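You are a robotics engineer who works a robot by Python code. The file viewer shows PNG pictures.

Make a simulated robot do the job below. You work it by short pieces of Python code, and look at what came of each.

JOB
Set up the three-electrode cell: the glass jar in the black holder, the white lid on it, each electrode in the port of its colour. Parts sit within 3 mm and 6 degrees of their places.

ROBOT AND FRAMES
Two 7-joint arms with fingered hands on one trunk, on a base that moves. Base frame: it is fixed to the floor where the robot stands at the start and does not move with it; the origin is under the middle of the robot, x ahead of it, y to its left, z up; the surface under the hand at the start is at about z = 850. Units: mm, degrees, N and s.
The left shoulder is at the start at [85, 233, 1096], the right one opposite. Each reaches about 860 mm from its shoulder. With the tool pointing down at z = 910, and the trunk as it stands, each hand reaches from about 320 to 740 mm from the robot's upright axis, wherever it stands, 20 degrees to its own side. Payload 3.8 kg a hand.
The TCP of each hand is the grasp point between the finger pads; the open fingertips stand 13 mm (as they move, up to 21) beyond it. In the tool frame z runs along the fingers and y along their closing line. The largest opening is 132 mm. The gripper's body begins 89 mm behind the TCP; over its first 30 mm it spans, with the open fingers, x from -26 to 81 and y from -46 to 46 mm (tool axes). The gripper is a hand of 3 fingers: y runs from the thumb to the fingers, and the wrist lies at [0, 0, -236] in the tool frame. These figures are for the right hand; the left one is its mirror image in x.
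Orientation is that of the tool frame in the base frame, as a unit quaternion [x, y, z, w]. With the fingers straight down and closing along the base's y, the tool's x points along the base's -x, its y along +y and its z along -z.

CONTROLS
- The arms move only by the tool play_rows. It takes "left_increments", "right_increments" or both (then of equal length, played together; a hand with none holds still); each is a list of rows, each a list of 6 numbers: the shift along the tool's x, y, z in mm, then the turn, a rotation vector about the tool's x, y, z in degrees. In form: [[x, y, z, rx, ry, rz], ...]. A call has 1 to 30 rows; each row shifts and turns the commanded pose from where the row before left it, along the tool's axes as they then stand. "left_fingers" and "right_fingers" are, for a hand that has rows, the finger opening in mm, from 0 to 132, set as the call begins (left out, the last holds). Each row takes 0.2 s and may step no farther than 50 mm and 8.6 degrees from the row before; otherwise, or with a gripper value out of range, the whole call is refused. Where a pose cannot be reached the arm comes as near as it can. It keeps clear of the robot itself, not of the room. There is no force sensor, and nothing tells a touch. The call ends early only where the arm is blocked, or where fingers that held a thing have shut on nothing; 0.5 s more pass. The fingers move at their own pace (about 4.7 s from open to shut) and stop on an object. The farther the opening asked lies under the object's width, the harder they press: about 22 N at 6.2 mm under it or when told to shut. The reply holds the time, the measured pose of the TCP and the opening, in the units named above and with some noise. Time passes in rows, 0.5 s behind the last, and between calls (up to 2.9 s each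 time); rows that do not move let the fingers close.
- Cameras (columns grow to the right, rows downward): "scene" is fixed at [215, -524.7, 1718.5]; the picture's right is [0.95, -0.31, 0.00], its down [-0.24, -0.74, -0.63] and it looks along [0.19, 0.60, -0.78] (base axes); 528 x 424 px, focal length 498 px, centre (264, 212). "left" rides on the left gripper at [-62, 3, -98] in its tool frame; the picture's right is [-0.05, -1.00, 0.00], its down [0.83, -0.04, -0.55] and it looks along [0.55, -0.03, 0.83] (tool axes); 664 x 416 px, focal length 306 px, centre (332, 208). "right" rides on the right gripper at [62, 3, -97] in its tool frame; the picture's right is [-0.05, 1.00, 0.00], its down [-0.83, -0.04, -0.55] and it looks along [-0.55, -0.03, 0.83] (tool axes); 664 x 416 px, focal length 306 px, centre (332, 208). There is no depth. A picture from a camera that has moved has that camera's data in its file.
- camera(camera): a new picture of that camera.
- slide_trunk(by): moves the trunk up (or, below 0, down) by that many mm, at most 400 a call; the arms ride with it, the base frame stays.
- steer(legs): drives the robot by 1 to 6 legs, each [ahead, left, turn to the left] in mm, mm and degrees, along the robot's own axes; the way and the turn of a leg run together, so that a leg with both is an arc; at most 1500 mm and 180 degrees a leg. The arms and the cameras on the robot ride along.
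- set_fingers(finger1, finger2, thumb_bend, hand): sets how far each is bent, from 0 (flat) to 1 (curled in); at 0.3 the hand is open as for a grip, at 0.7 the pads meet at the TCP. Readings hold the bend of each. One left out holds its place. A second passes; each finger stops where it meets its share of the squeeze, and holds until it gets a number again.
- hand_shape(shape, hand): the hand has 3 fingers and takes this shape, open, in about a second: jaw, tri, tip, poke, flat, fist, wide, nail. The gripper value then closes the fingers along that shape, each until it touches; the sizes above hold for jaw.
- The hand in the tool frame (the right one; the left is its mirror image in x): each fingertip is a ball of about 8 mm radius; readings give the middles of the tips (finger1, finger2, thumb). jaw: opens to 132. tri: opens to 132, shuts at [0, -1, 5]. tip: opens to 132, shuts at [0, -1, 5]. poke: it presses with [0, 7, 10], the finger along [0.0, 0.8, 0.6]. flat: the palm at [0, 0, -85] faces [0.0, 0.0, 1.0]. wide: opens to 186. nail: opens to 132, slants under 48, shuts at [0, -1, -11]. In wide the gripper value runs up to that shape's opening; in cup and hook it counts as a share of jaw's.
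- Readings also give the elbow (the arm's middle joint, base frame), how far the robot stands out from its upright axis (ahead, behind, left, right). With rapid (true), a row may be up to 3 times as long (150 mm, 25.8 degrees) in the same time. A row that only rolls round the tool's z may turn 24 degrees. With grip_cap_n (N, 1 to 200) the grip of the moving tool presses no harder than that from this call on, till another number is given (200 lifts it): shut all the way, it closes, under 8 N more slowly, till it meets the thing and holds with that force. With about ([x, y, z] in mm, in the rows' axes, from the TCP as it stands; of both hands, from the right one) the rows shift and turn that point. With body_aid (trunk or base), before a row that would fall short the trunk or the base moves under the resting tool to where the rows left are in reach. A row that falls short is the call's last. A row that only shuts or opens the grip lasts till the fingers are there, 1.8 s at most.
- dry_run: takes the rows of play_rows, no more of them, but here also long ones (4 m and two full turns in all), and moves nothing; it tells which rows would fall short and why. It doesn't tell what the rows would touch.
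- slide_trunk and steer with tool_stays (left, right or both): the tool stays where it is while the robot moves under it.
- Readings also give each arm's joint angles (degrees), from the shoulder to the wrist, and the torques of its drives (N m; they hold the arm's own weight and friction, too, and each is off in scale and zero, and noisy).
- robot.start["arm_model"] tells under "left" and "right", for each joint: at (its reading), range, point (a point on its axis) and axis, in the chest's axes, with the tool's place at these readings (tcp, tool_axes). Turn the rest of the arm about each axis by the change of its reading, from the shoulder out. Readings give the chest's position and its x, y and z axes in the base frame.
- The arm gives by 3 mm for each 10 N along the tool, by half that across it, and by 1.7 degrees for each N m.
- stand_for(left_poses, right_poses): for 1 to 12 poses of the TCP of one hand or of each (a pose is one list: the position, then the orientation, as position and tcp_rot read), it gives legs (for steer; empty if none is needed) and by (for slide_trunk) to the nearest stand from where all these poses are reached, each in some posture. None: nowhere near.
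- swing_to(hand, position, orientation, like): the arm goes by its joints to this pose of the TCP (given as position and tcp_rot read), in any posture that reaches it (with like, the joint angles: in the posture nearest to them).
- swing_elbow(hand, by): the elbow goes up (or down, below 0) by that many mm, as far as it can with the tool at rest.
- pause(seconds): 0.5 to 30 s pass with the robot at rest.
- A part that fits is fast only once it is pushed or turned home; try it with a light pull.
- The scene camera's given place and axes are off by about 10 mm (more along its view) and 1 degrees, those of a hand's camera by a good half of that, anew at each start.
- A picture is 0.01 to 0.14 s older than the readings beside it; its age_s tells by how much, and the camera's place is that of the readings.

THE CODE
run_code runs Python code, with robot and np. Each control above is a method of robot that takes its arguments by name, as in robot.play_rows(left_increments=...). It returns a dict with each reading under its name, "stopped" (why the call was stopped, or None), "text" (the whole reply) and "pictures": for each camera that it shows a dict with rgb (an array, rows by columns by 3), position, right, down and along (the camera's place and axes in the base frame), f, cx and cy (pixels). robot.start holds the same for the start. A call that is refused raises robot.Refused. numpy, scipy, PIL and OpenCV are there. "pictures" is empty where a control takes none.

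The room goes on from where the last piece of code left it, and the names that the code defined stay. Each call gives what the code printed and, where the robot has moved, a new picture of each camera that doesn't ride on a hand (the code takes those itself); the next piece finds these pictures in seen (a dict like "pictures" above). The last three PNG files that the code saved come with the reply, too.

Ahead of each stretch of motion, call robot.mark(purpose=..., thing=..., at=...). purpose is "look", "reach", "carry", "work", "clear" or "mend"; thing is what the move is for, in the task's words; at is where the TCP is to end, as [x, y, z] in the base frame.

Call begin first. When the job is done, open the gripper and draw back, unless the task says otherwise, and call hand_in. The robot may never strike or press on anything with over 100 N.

Request:
begin()

```text
The code runs in /workdir/runs/start0.
time: 0.0
left_position: [486.0, 146.7, 1063.0]
left_tcp_rot: [0.0, 1.0, 0.0, -0.001]
left_grip_width: 131.9
left_shape: jaw
left_bend: [0.3, 0.3, 0.3]
left_fingertips: [[-11.5, 74.0, 4.4], [12.0, 74.4, 5.7], [-0.3, -74.9, 4.6]]
left_joint angles: [124.8, 63.0, -63.7, 96.5, -70.2, 107.9, -23.6]
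left_joint torques: [15.82, 2.02, 5.59, -3.33, 0.21, 0.2, -0.08]
left_elbow: [346.9, 392.4, 1198.6]
right_position: [316.2, -194.7, 1120.2]
right_tcp_rot: [0.001, 1.0, 0.001, 0.0]
right_grip_width: 132.0
right_shape: jaw
right_bend: [0.3, 0.3, 0.3]
right_fingertips: [[12.1, 73.7, 6.0], [-12.5, 74.2, 5.8], [-0.3, -75.1, 4.1]]
right_joint angles: [23.6, 143.2, 39.3, 115.8, -31.0, 88.7, 142.7]
right_joint torques: [5.19, 4.68, 3.43, -3.63, -0.02, -0.04, -0.04]
right_elbow: [123.3, -422.8, 1336.5]
trunk travel left (down, up): [-385.0, 97.0]
robot x, y, heading: [1.2, 1.9, 0.1]
stands out: [572.0, 280.0, 462.0, 499.0]
chest position: [38.7, -1.0, 1084.7]
chest axes: [[0.9012, 0.0, -0.4333], [0.0, 1.0, 0.0], [0.4333, 0.0, 0.9012]]
at 0 s; pictures: scene
```

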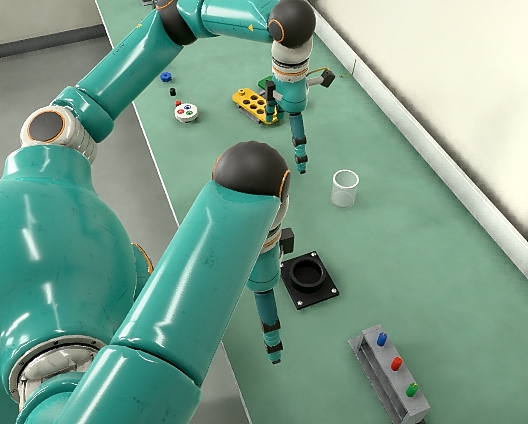

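```python
from PIL import Image
import json
print(robot.start.keys())
print(robot.start['arm_model'])
def save(p,name,s=2):
    im=Image.fromarray(p['rgb']); im=im.resize((im.width*s,im.height*s),Image.LANCZOS); im.save(name)
P={}
for c in ['scene','left','right']:
    r=robot.camera(camera=c); P[c]=r['pictures'][c]; save(P[c],c+'.png',3 if c=='scene' else 2)
    print({k:v for k,v in P[c].items() if k!='rgb'})
```

```text
dict_keys(['stopped', 'text', 'time', 'left_position', 'left_tcp_rot', 'left_grip_width', 'left_shape', 'left_bend', 'left_fingertips', 'left_joint angles', 'left_joint torques', 'left_elbow', 'right_position', 'right_tcp_rot', 'right_grip_width', 'right_shape', 'right_bend', 'right_fingertips', 'right_joint angles', 'right_joint torques', 'right_elbow', 'trunk travel left (down, up)', 'robot x, y, heading', 'stands out', 'chest position', 'chest axes', 'pictures', 'arm_model'])
{'left': {'at': [124.81, 62.97, -63.74, 96.47, -70.24, 107.95, -23.58], 'range': [[-66.0, 170.0], [-23.0, 147.0], [-147.0, 147.0], [2.0, 144.0], [-164.0, 164.0], [-115.0, 115.0], [-172.0, 172.0]], 'point': [[20.0, 173.9, 0.0], [36.7, 233.4, 30.6], [92.1, 288.3, 87.9], [229.5, 392.2, 236.7], [267.1, 323.1, 298.0], [309.4, 146.7, 387.6], [333.3, 146.7, 338.0]], 'axis': [[0.0, -0.9553, -0.2955], [-0.5709, -0.2426, 0.7844], [-0.5726, -0.567, -0.5921], [0.7723, -0.1307, -0.6217], [-0.2089, 0.872, -0.4428], [0.8257, 0.3999, 0.3978], [-0.4341, 0.0, 0.9009]], 'slides': [False, False, False, False, False, False, False], 'tcp': [412.0, 146.7, 174.7], 'tool_axes': [[-0.9009, 0.0001, -0.4341], [0.0001, 1.0, 0.0], [0.4341, 0.0, -0.9009]]}, 'right': {'at': [23.57, 143.16, 39.29, 115.76, -31.04, 88.71, 142.66], 'range': [[-66.0, 170.0], [-23.0, 147.0], [-147.0, 147.0], [2.0, 144.0], [-164.0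, 164.0], [-115.0, 115.0], [-172.0, 172.0]], 'point': [[20.0, -173.9, 0.0], [28.2, -242.4, 1.6], [5.4, -301.8, 74.5], [-32.6, -423.1, 263.3], [20.6, -356.2, 314.8], [133.2, -195.5, 364.2], [157.1, -195.5, 314.6]], 'axis': [[0.0, -0.9553, 0.2955], [-0.9166, -0.1182, -0.382], [-0.2349, -0.614, 0.7535], [-0.8309, 0.5291, 0.1722], [0.5564, 0.7943, 0.244], [-0.7159, 0.6073, -0.3445], [0.4343, 0.0009, -0.9008]], 'slides': [False, False, False, False, False, False, False], 'tcp': [235.8, -195.3, 151.3], 'tool_axes': [[-0.9008, 0.0009, -0.4343], [0.0004, 1.0, 0.0012], [0.4343, 0.0009, -0.9008]]}}
{'position': array([ 215. , -524.7, 1718.5]), 'right': array([ 0.9523, -0.3052,  0.    ]), 'down': array([-0.2378, -0.742 , -0.6268]), 'along': array([ 0.1913,  0.5969, -0.7792]), 'f': 497.8, 'cx': 264.0, 'cy': 212.0, 'age_s': 0.038}
{'position': array([ 547. ,  149.9, 1161.8]), 'right': array([ 0.0511, -0.9987,  0.0012]), 'down': array([-0.8321, -0.042 ,  0.553 ]), 'along': array([-0.5522, -0.0292, -0.8332]), 'f': 305.9, 'cx': 332.0, 'cy': 208.0, 'age_s': 0.025}
{'position': array([ 253.9, -192.9, 1215.8]), 'right': array([5.230e-02, 9.986e-01, 8.000e-04]), 'down': array([ 0.8302, -0.0438,  0.5557]), 'along': array([ 0.555 , -0.0285, -0.8314]), 'f': 305.9, 'cx': 332.0, 'cy': 208.0, 'age_s': 0.05}
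at 0 s; pictures: scene.png, left.png, right.png
```

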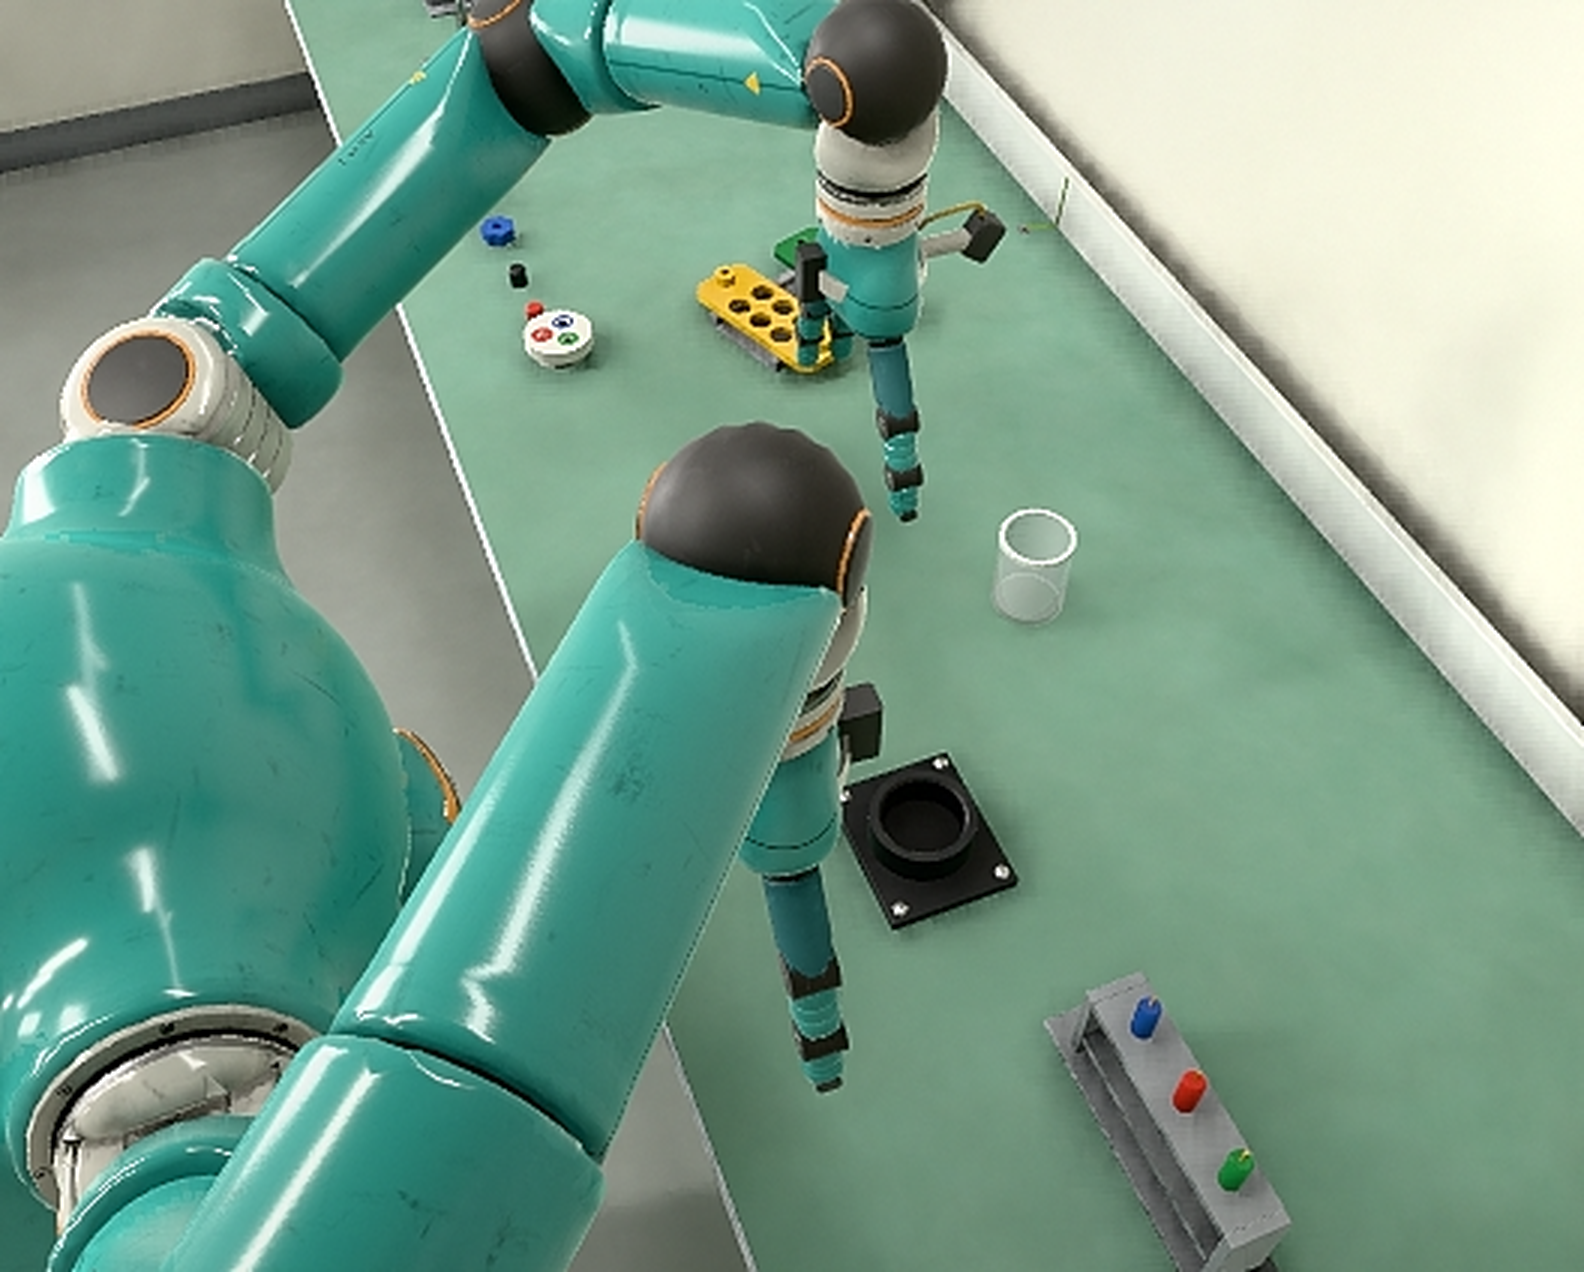

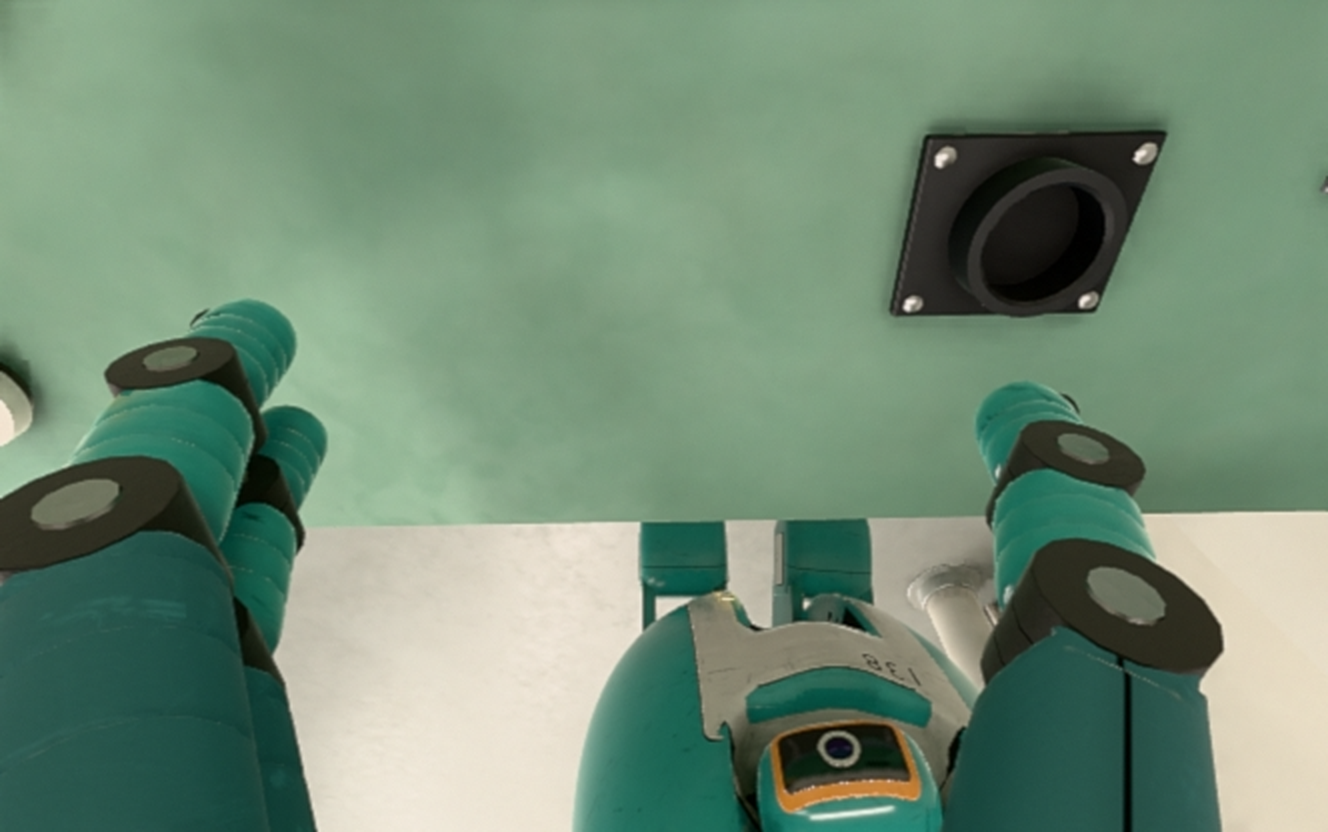

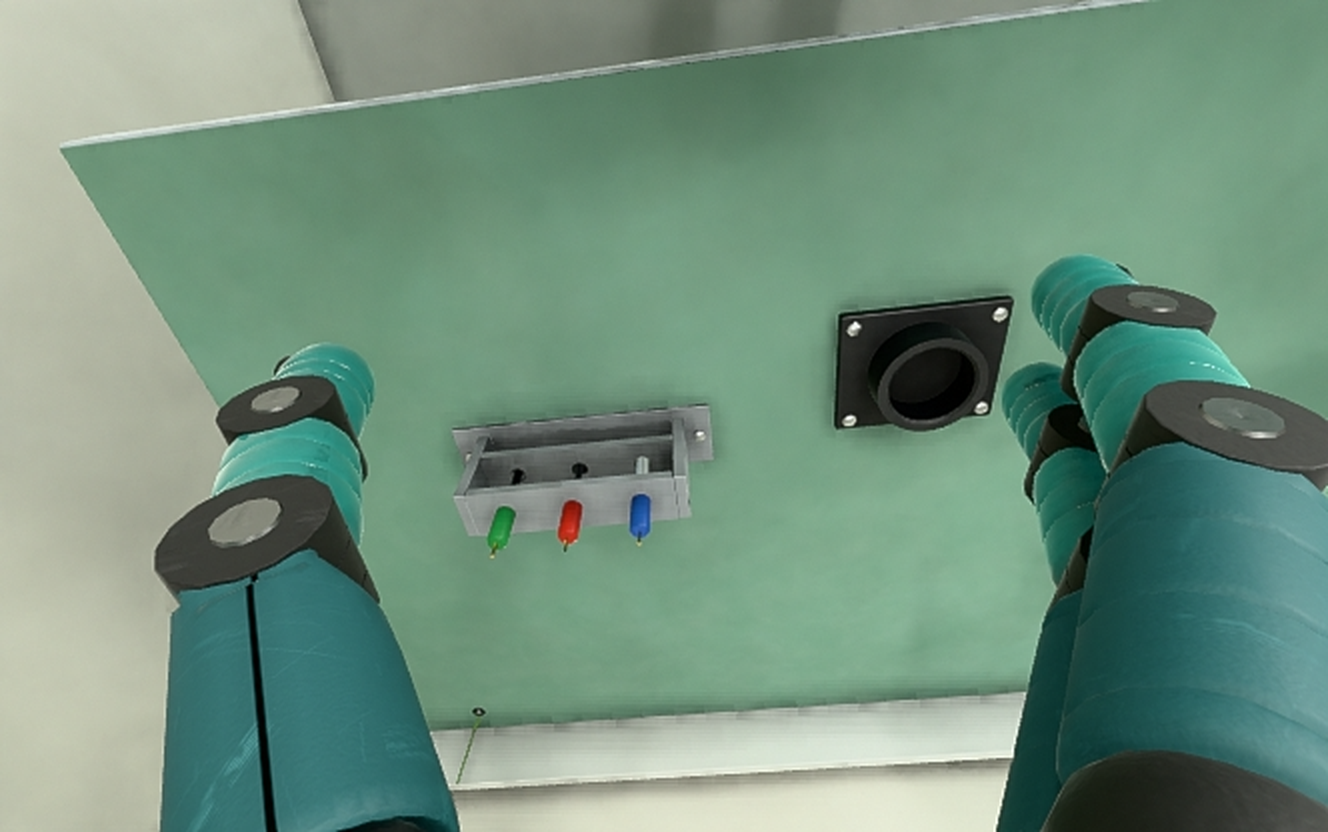

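```python
from PIL import ImageDraw
from scipy.spatial.transform import Rotation as Rot
def crop(p,box,name,s=8,grid=10,gamma=1.0):
    a=p['rgb'].astype(float)/255
    a=(a**gamma*255).astype(np.uint8)
    im=Image.fromarray(a).crop(box); im=im.resize((im.width*s,im.height*s),Image.BICUBIC)
    d=ImageDraw.Draw(im)
    if grid:
        for x in range((box[0]//grid+1)*grid,box[2],grid):
            X=(x-box[0])*s; d.line([(X,0),(X,8)],fill=(255,255,0)); d.text((X+2,8),str(x),fill=(255,255,0))
        for y in range((box[1]//grid+1)*grid,box[3],grid):
            Y=(y-box[1])*s; d.line([(0,Y),(8,Y)],fill=(255,255,0)); d.text((10,Y-4),str(y),fill=(255,255,0))
    im.save(name); return im
# continuous pixel coords: (0,0) is the corner of the image
def ray(p,u,v):
    d=np.array(p['along'])+np.array(p['right'])*(u-p['cx'])/p['f']+np.array(p['down'])*(v-p['cy'])/p['f']
    return np.array(p['position'],float),d/np.linalg.norm(d)
def onz(p,u,v,z):
    o,d=ray(p,u,v); return o+d*(z-o[2])/d[2]
def proj(p,X):
    X=np.array(X,float)-p['position']; z=X@np.array(p['along'])
    return np.stack([p['cx']+p['f']*(X@np.array(p['right']))/z,p['cy']+p['f']*(X@np.array(p['down']))/z],-1)
def tri(obs):
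    A=np.zeros((3,3));b=np.zeros(3)
    for p,u,v in obs:
        o,d=ray(p,u,v);M=np.eye(3)-np.outer(d,d);A+=M;b+=M@o
    X=np.linalg.solve(A,b)
    return X,[np.round(proj(p,X)-[u,v],1) for p,u,v in obs]
crop(P['scene'],(150,60,220,135),'a.png',14)
crop(P['scene'],(270,160,380,320),'b.png',8)
crop(P['scene'],(335,310,445,424),'c.png',10)
```

```text
at 0 s; pictures: a.png, b.png, c.png
```

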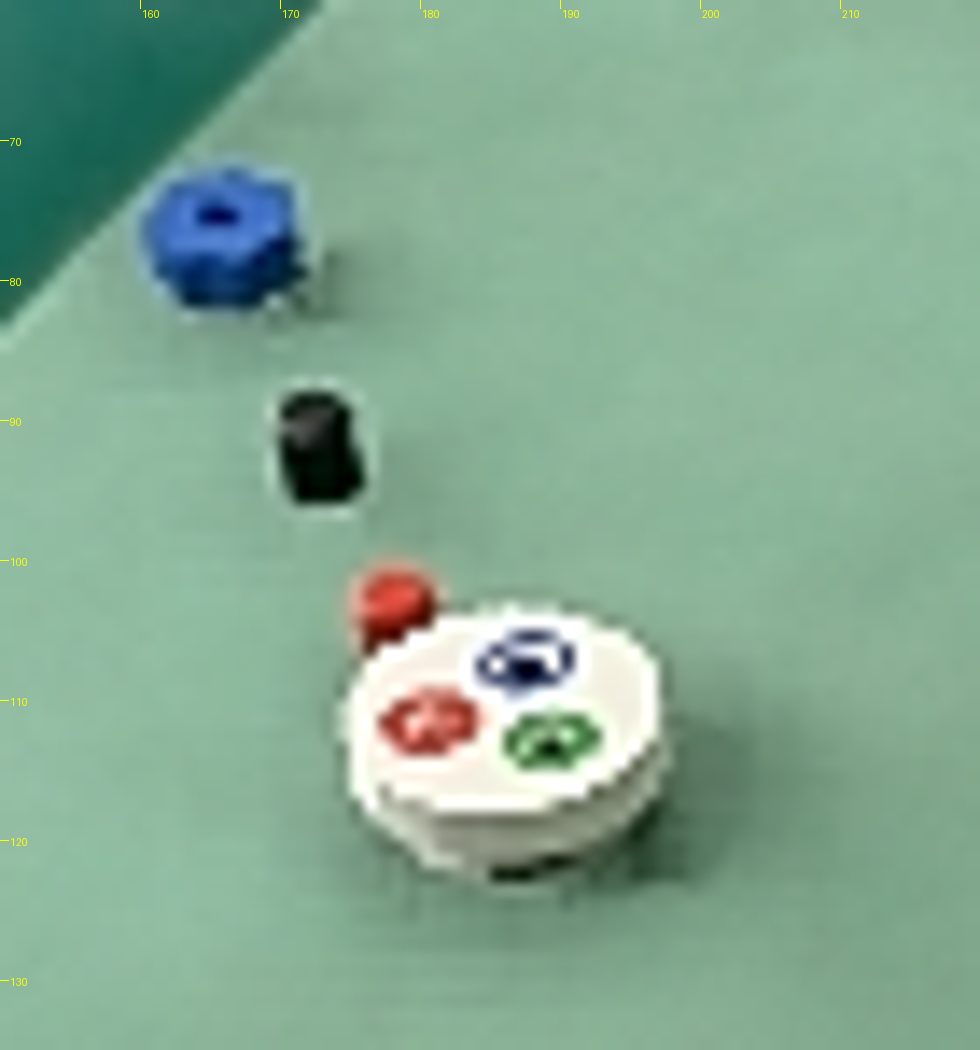

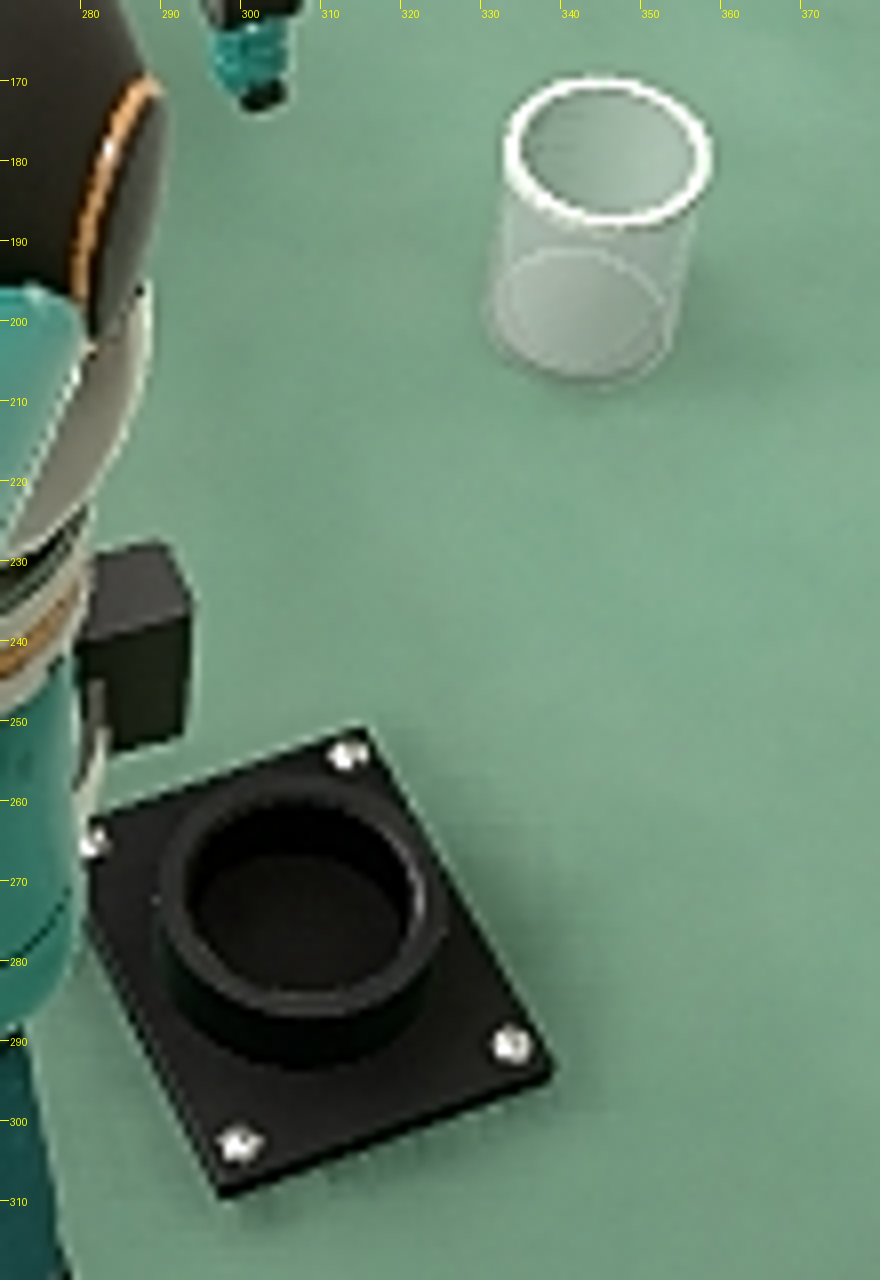

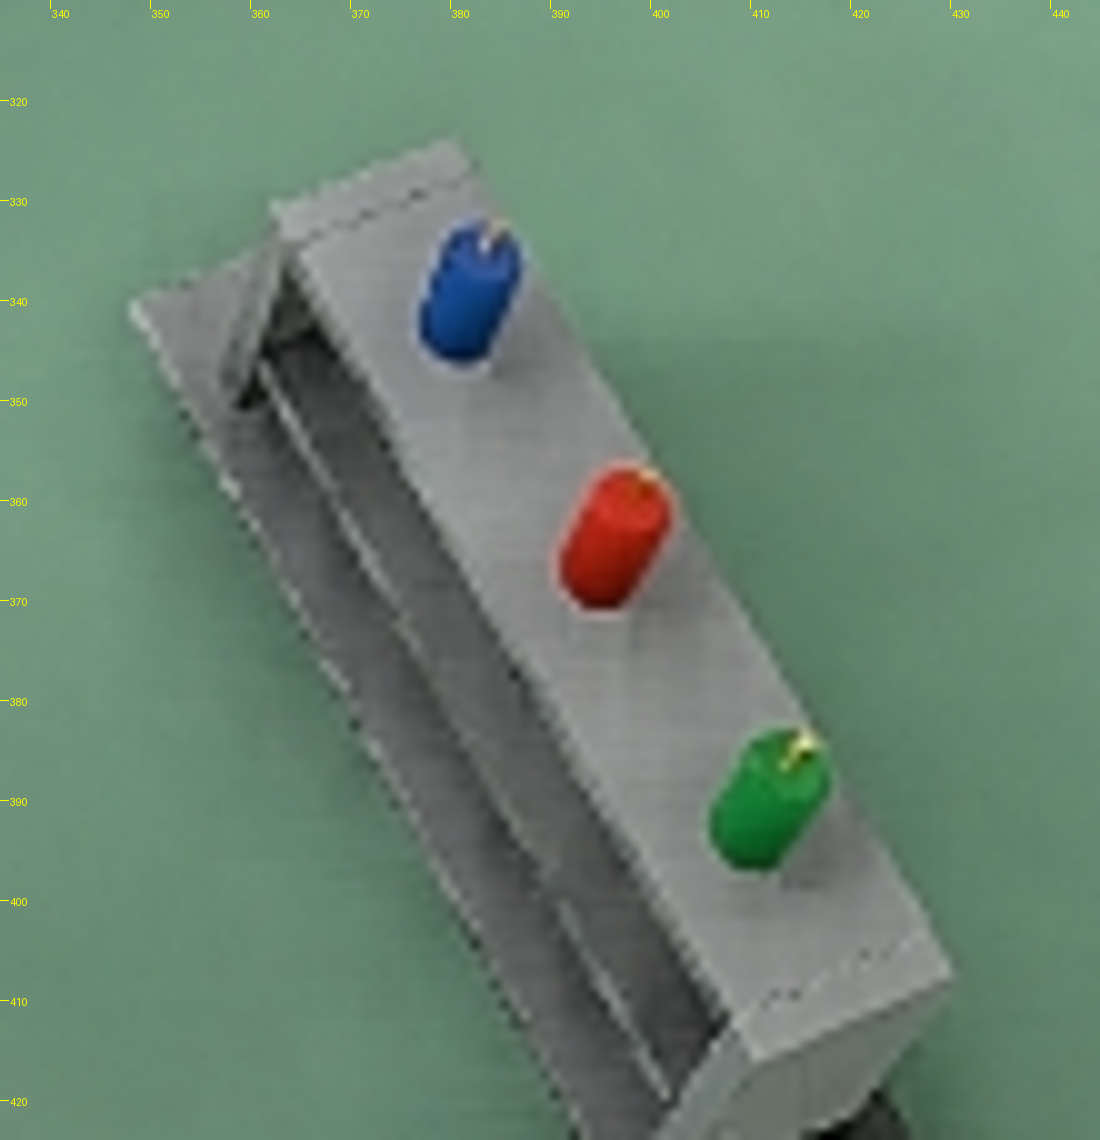

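```python
crop(P['left'],(435,55,595,170),'a.png',8,gamma=0.6)
crop(P['right'],(405,135,520,225),'b.png',10,gamma=0.6)
crop(P['right'],(215,190,370,290),'c.png',9)
```

```text
at 0 s; pictures: a.png, b.png, c.png
```

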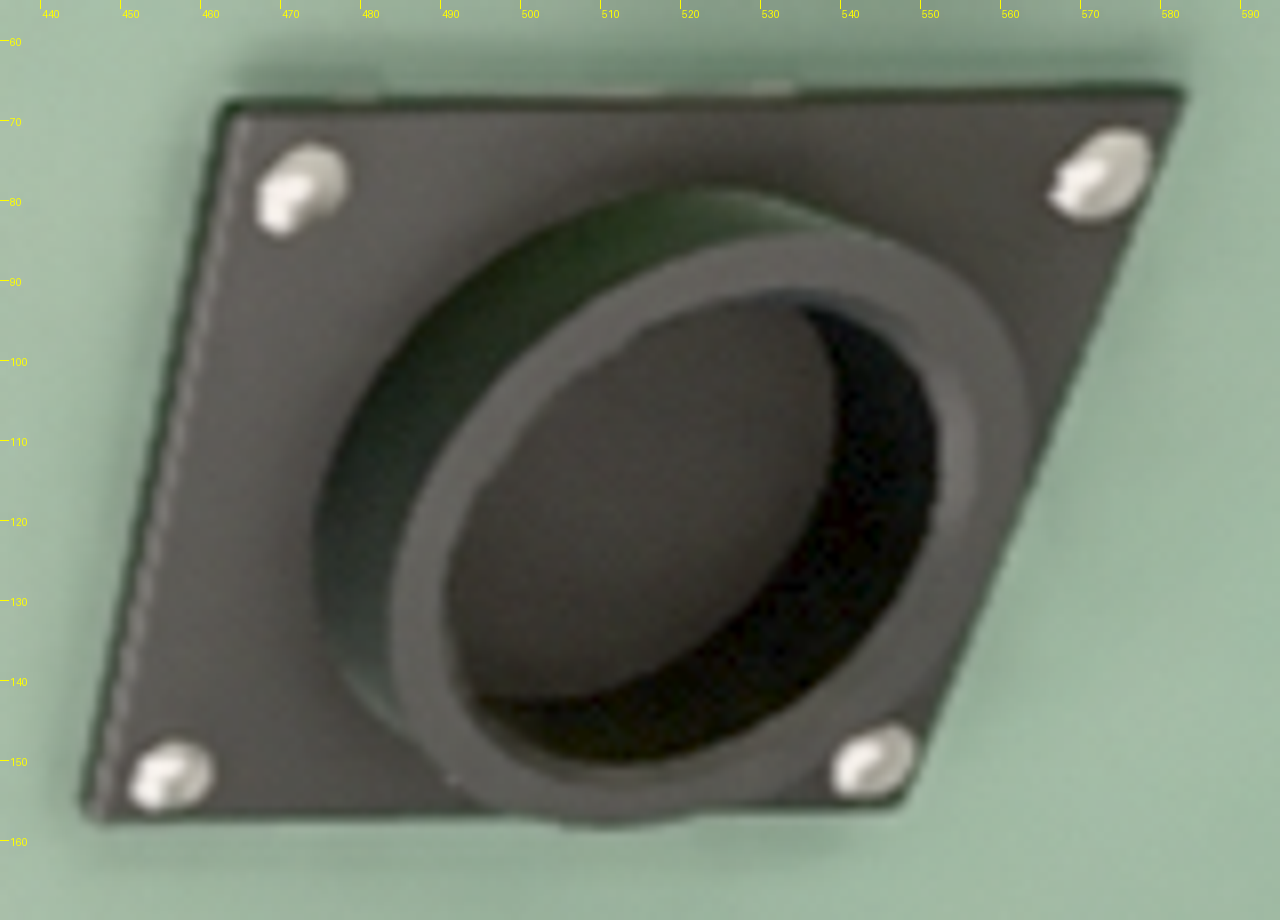

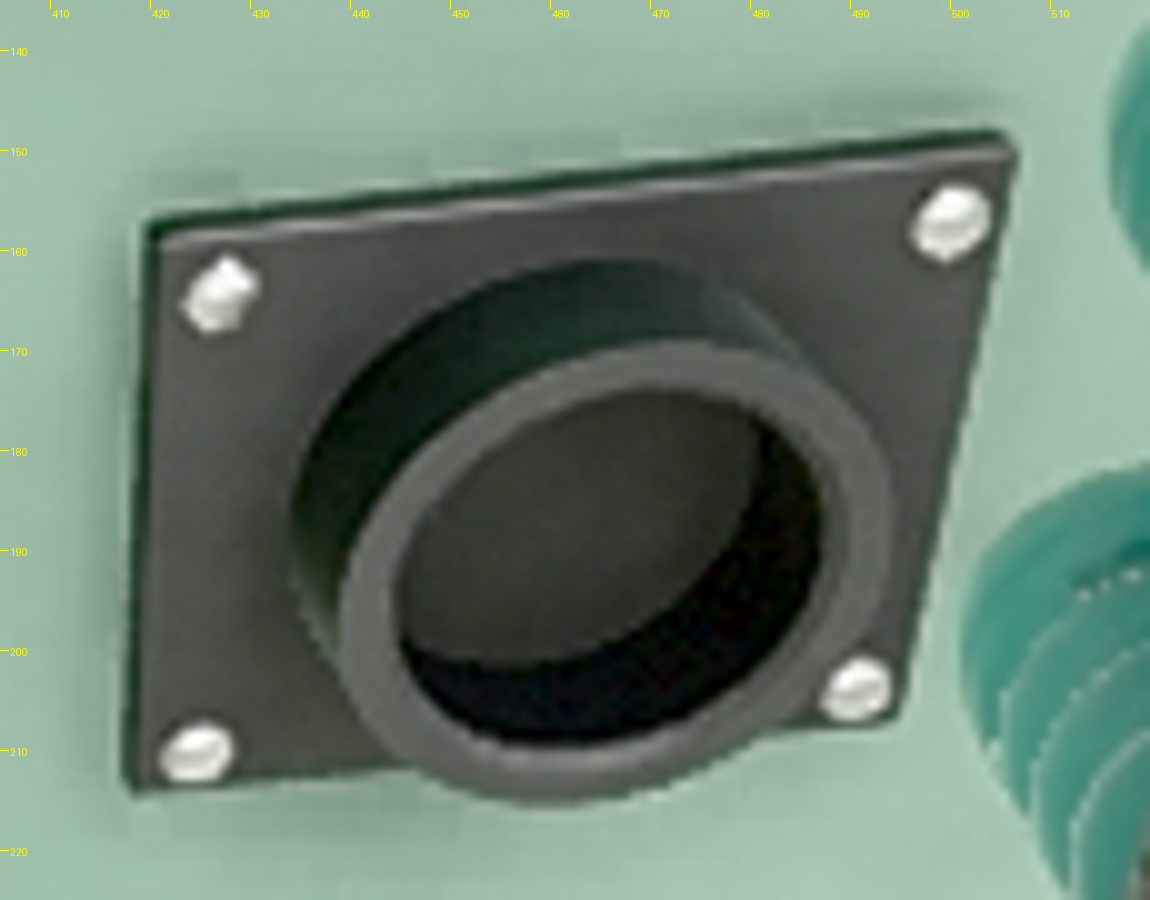

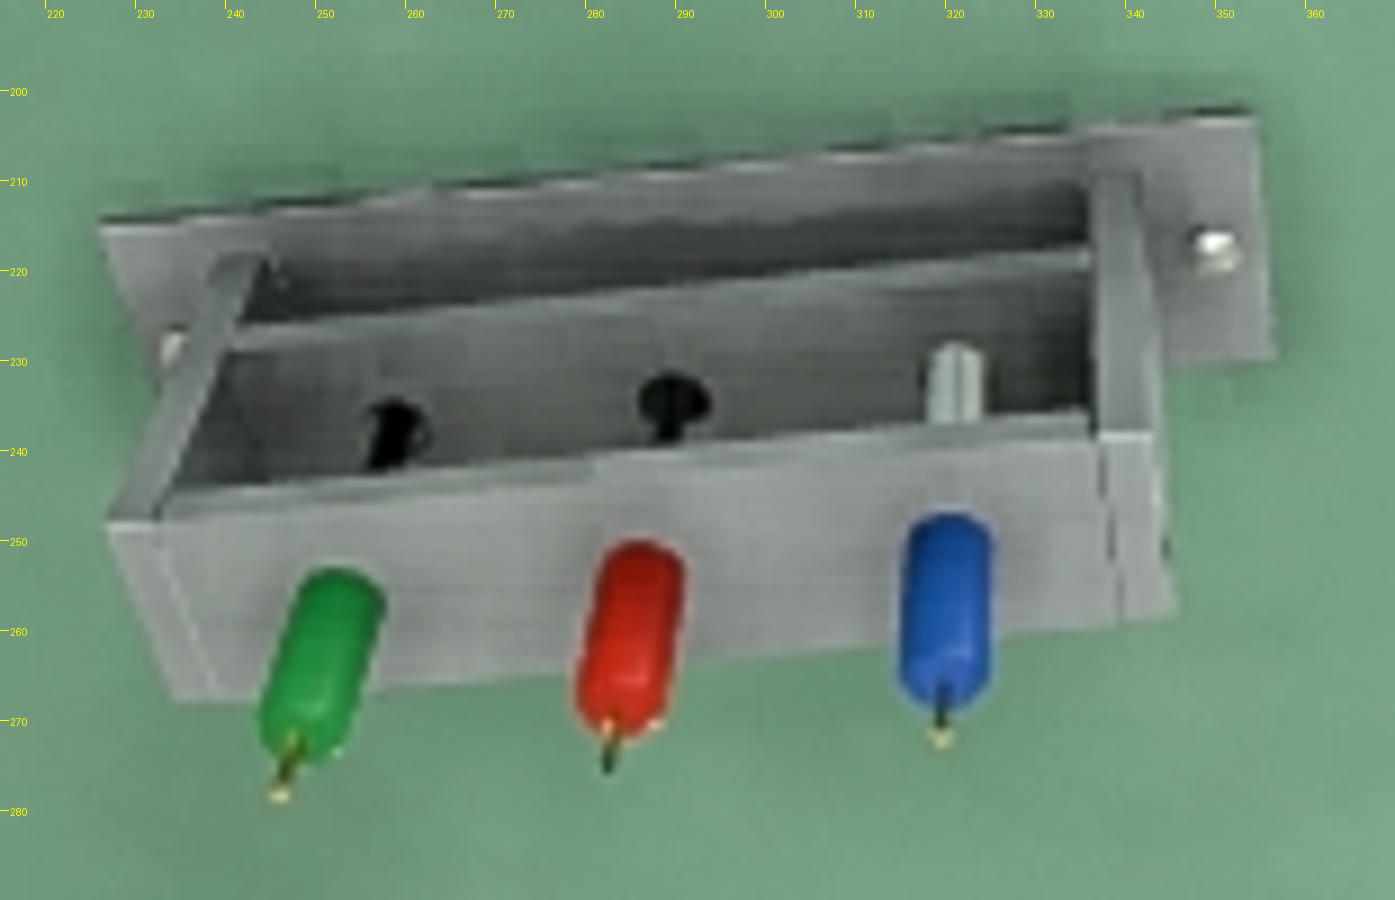

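```python
S,L,R=P['scene'],P['left'],P['right']
scr={'++':[(313.4,254.2),(472.7,78.3),(490.6,203.8)],'+-':[(333.9,290.5),(572.7,76.8),(424.7,210.2)],'-+':[(281.3,265.2),(456.4,152),(500.2,157.2)],'--':[(299.9,302.9),(544.2,150.2),(427,164.4)]}
np.set_printoptions(precision=2,suppress=True,linewidth=150)
for k,v in scr.items():
    print(k,tri([(S,*v[0]),(L,*v[1]),(R,*v[2])]), tri([(L,*v[1]),(R,*v[2])]))
el={'b':[(384.5,333.2),(319.5,271.8)],'r':[(399.9,357.5),(282.5,275.2)],'g':[(415.4,384.2),(246,278.2)]}
for k,v in el.items(): print(k,tri([(S,*v[0]),(R,*v[1])]))
print('jar bottom',onz(S,342.6,199.3,852),[onz(S,346,178.9,z) for z in (900,910,920,930)])
print('rim width',np.linalg.norm(onz(S,333,178.9,915)-onz(S,359,178.9,915)))
print('lid',[onz(S,186,110.7,z) for z in (860,870,880)],np.linalg.norm(onz(S,174.6,110.7,870)-onz(S,197.4,110.7,870)))
print('red',onz(S,178,103,865),'black',onz(S,172.8,94,850),'blue',onz(S,166,79,850))
print(onz(L,16,205,865))
```

```text
++ (array([496.09,  11.19, 850.22]), [array([-0. , -4.4]), array([ 1.4, -0.4]), array([-5.7, -3.6])]) (array([497.07,  15.95, 858.35]), [array([ 0.1, -0.1]), array([ 0., -0.])])
+- (array([502.67, -81.94, 850.56]), [array([-0.5, -5. ]), array([ 0.3, -0.9]), array([-6.5, -3.1])]) (array([502.85, -75.13, 859.4 ]), [array([-0.5,  0.3]), array([-0.2,  0.3])])
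-+ (array([422.74,   5.94, 851.67]), [array([ 0. , -4.9]), array([ 2.2, -1.3]), array([-6.1, -4.7])]) (array([425.12,  11.12, 859.94]), [array([ 0.7, -0.6]), array([ 0.5, -0.5])])
-- (array([429.12, -87.19, 850.91]), [array([-0.1, -5.3]), array([ 0.7, -1.2]), array([-7., -4.])]) (array([431.07, -80.32, 859.73]), [array([-0.,  0.]), array([-0.1,  0. ])])
b (array([ 526.79, -229.53,  937.49]), [array([ 1.4, -5.4]), array([-5.4, -5.2])])
r (array([ 532.47, -276.41,  935.58]), [array([ 1.8, -5.1]), array([-4.7, -5.1])])
g (array([ 535.89, -323.9 ,  934.91]), [array([ 2.2, -5.1]), array([-4.3, -5.1])])
jar bottom [609.79 119.76 852.  ] [array([618.94, 136.7 , 900.  ]), array([614.01, 128.62, 910.  ]), array([609.07, 120.54, 920.  ]), array([604.14, 112.46, 930.  ])]
rim width 56.90283913074183
lid [array([334.2, 523.6, 860. ]), array([332.81, 511.39, 870.  ]), array([331.42, 499.17, 880.  ])] 59.637970121516375
red [319.83 555.01 865.  ] black [315.81 616.6  850.  ] blue [310.63 689.5  850.  ]
[336.09 504.31 865.  ]
at 0 s; pictures: none, as the robot has not moved
```

```python
st=robot.start
def pose(r,h): return np.array(r[h+'_position'],float),Rot.from_quat(r[h+'_tcp_rot'])
def overlay(p,box,name,curves,s=6,gamma=1.0):
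    im=crop(p,box,name,s,gamma=gamma); d=ImageDraw.Draw(im)
    cols=[(255,0,0),(0,255,255),(255,0,255),(255,128,0),(0,0,255),(255,255,255)]
    for i,c in enumerate(curves):
        uv=(proj(p,np.atleast_2d(c))-box[:2])*s
        for u,v in uv: d.ellipse([u-1,v-1,u+1,v+1],fill=cols[i%6])
    im.save(name)
def circ(c,r,n=90,ax=(0,0,1)):
    ax=np.array(ax,float);ax/=np.linalg.norm(ax);a=np.cross(ax,[0,1,0.01]);a/=np.linalg.norm(a);b=np.cross(ax,a)
    t=np.linspace(0,2*np.pi,n,endpoint=False); return np.array(c,float)+r*(np.outer(np.cos(t),a)+np.outer(np.sin(t),b))
for h,p in (('left',L),('right',R)):
    t,q=pose(st,h)
    cs=[]
    for f in ([12,74,5],[-12,74,5],[0,-75,4]):
        X=t+q.apply(f); cs.append(circ(X,8,60,X-p['position']))
    overlay(p,(0,100,664,330),h+'.png',cs,s=3)
# noise of readings
rs=[robot.camera(camera='left') for i in range(6)]
print(rs[0].keys())
for r in rs: print(r.get('time'),r.get('left_position'),r.get('left_tcp_rot'),r['pictures']['left']['position'],r['pictures']['left']['along'].tolist())
```

```text
dict_keys(['stopped', 'text', 'taken', 'pictures'])
None None None [ 547.   149.9 1161.8] [-0.5522, -0.0292, -0.8332]
None None None [ 547.   149.9 1161.8] [-0.5522, -0.0292, -0.8332]
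None None None [ 547.   149.9 1161.8] [-0.5522, -0.0292, -0.8332]
None None None [ 547.   149.9 1161.8] [-0.5522, -0.0292, -0.8332]
None None None [ 547.   149.9 1161.8] [-0.5522, -0.0292, -0.8332]
None None None [ 547.   149.9 1161.8] [-0.5522, -0.0292, -0.8332]
at 0 s; pictures: left.png, right.png
```

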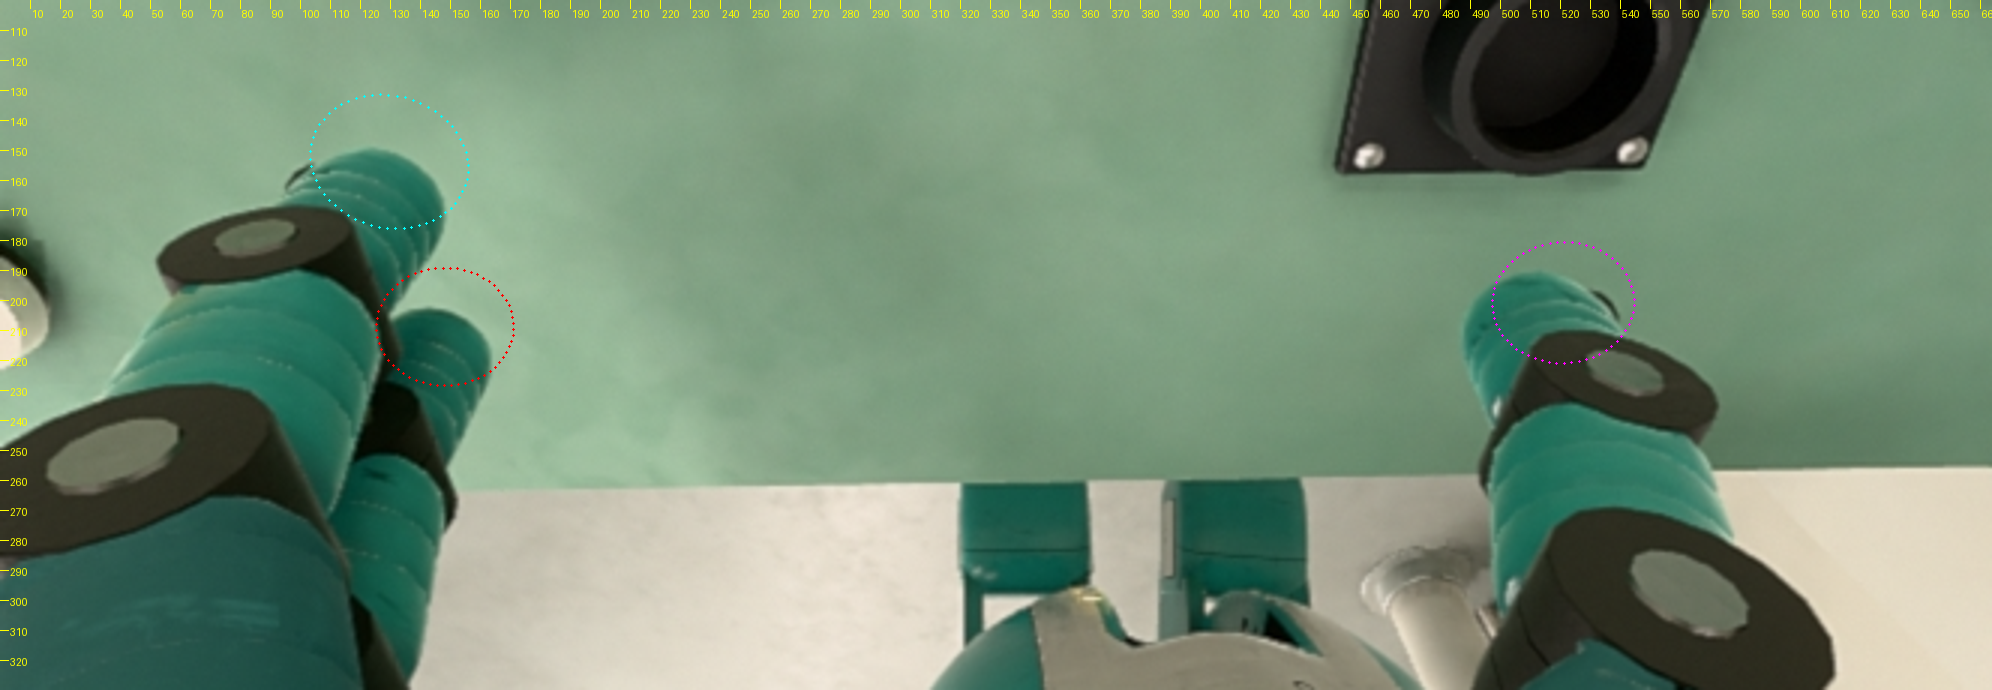

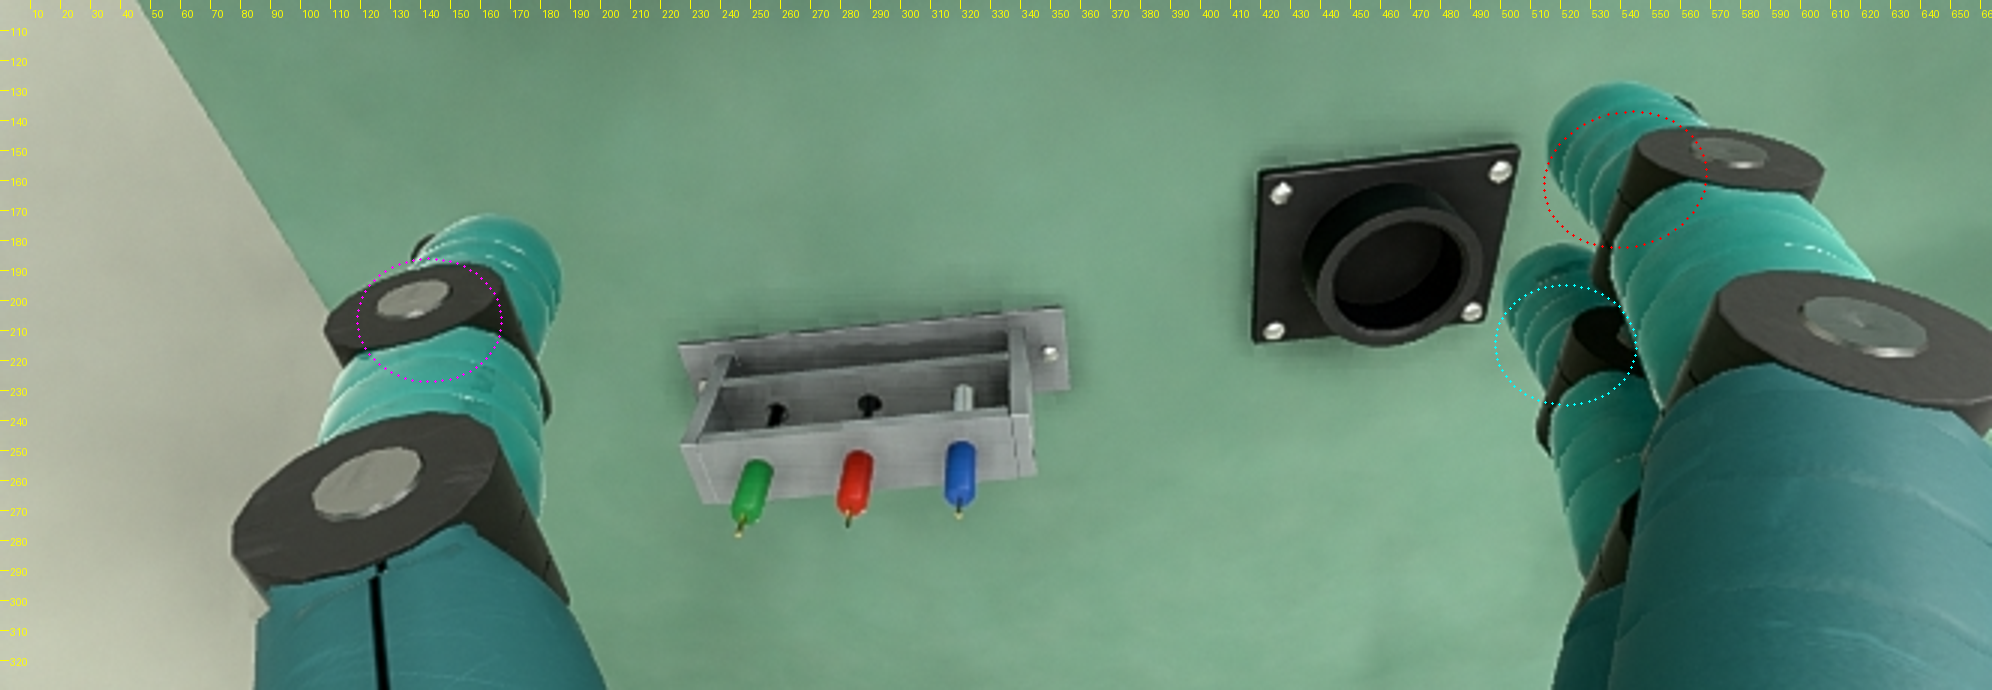

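```python
from scipy import ndimage as ndi
from scipy.optimize import least_squares
def snap(c,n=4):
    ps=[robot.camera(camera=c)['pictures'][c] for i in range(n)]
    p=dict(ps[-1]); p['f32']=np.mean([q['rgb'].astype(np.float32) for q in ps],0); p['rgb']=np.clip(p['f32']+.5,0,255).astype(np.uint8); p['cam']=c
    return p
S0,L0,R0=snap('scene',6),snap('left',6),snap('right',6)
print(np.std(L0['f32']-L['rgb']),np.std(R0['f32']-R['rgb']),np.std(S0['f32']-S['rgb']))
def edges(p,uv,nrm,w=3,sign=0,wts=None,minmag=2):
    img=p['f32']; s=np.arange(-w,w+.01,0.25); out=[]
    for (u,v),n in zip(uv,nrm):
        if not(2<u<img.shape[1]-2 and 2<v<img.shape[0]-2): continue
        tg=np.array([-n[1],n[0]]); prof=0
        for k in (-0.7,0,0.7):
            U=u+s*n[0]+k*tg[0]-.5;V=v+s*n[1]+k*tg[1]-.5
            prof=prof+np.stack([ndi.map_coordinates(img[...,c],[V,U],order=1,mode='nearest') for c in range(3)],-1)/3
        g=ndi.gaussian_filter1d(prof,2.0,axis=0,order=1,mode='nearest')*4
        if wts is not None: m=g@np.array(wts)
        elif sign: m=sign*g.mean(1)
        else: m=np.linalg.norm(g,axis=1)
        i=int(np.argmax(m))
        if i in(0,len(s)-1) or m[i]<minmag: continue
        d=0.5*(m[i-1]-m[i+1])/(m[i-1]-2*m[i]+m[i+1]); t=s[i]+d*.25
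        out.append([u+t*n[0],v+t*n[1]])
    return np.array(out).reshape(-1,2)
def arc_edges(p,c,a,b,t0,t1,n=25,**k):
    t=np.radians(np.linspace(t0,t1,n)); uv=np.c_[c[0]+a*np.cos(t),c[1]-b*np.sin(t)]
    N=np.c_[np.cos(t)/a,-np.sin(t)/b];N/=np.linalg.norm(N,axis=1)[:,None]
    return edges(p,uv,N,**k)
def show(p,box,name,sets,s=6,gamma=1.0):
    im=crop(p,box,name,s,gamma=gamma); d=ImageDraw.Draw(im)
    cols=[(255,0,0),(0,255,255),(255,0,255),(255,128,0),(0,0,255),(255,255,0)]
    for i,uv in enumerate(sets):
        for u,v in (np.atleast_2d(uv)-box[:2])*s: d.ellipse([u-1.2,v-1.2,u+1.2,v+1.2],fill=cols[i%6])
    im.save(name)
eL=[arc_edges(L0,(124,171),24,21.5,-10,120,w=4),arc_edges(L0,(141.5,222),22,19,-10,115,w=4),arc_edges(L0,(512,211),24,20.5,55,190,w=4)]
eR=[arc_edges(R0,(541,149),25,22,60,190,w=4),arc_edges(R0,(522,200),21,19,70,190,w=4),arc_edges(R0,(163,193),24,21.5,-10,120,w=4)]
show(L0,(60,130,200,260),'a.png',eL,6);show(L0,(470,170,580,260),'b.png',eL,6)
a=Image.open('a.png');b=Image.open('b.png');im=Image.new('RGB',(a.width+b.width,a.height));im.paste(a,(0,0));im.paste(b,(a.width,0));im.save('left.png')
show(R0,(480,110,620,240),'a.png',eR,6);show(R0,(100,155,210,245),'b.png',eR,6)
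a=Image.open('a.png');b=Image.open('b.png');im=Image.new('RGB',(a.width+b.width,a.height));im.paste(a,(0,0));im.paste(b,(a.width,0));im.save('right.png')
import os;os.remove('a.png');os.remove('b.png')
# straightness of table edge
u=np.linspace(40,560,27);v=73+(u-32)*(0-73)/(575-32)+3
e=edges(R0,np.c_[u,v],np.tile([0.13,0.99],(27,1)),w=5,sign=-1);c=np.polyfit(e[:,0],e[:,1],1);print(e[:,1]-np.polyval(c,e[:,0]))
```

```text
4.186833 0.8400904 0.82451457
[ 0.22  0.1  -0.04  0.09  0.21  0.02 -0.09  0.17  0.11 -0.09  0.01  0.19 -0.02 -0.25 -1.52  0.07 -0.1  -0.19  0.21  0.02 -0.    0.25  0.09  0.
  0.32  0.2   0.01]
at 0 s; pictures: left.png, right.png
```

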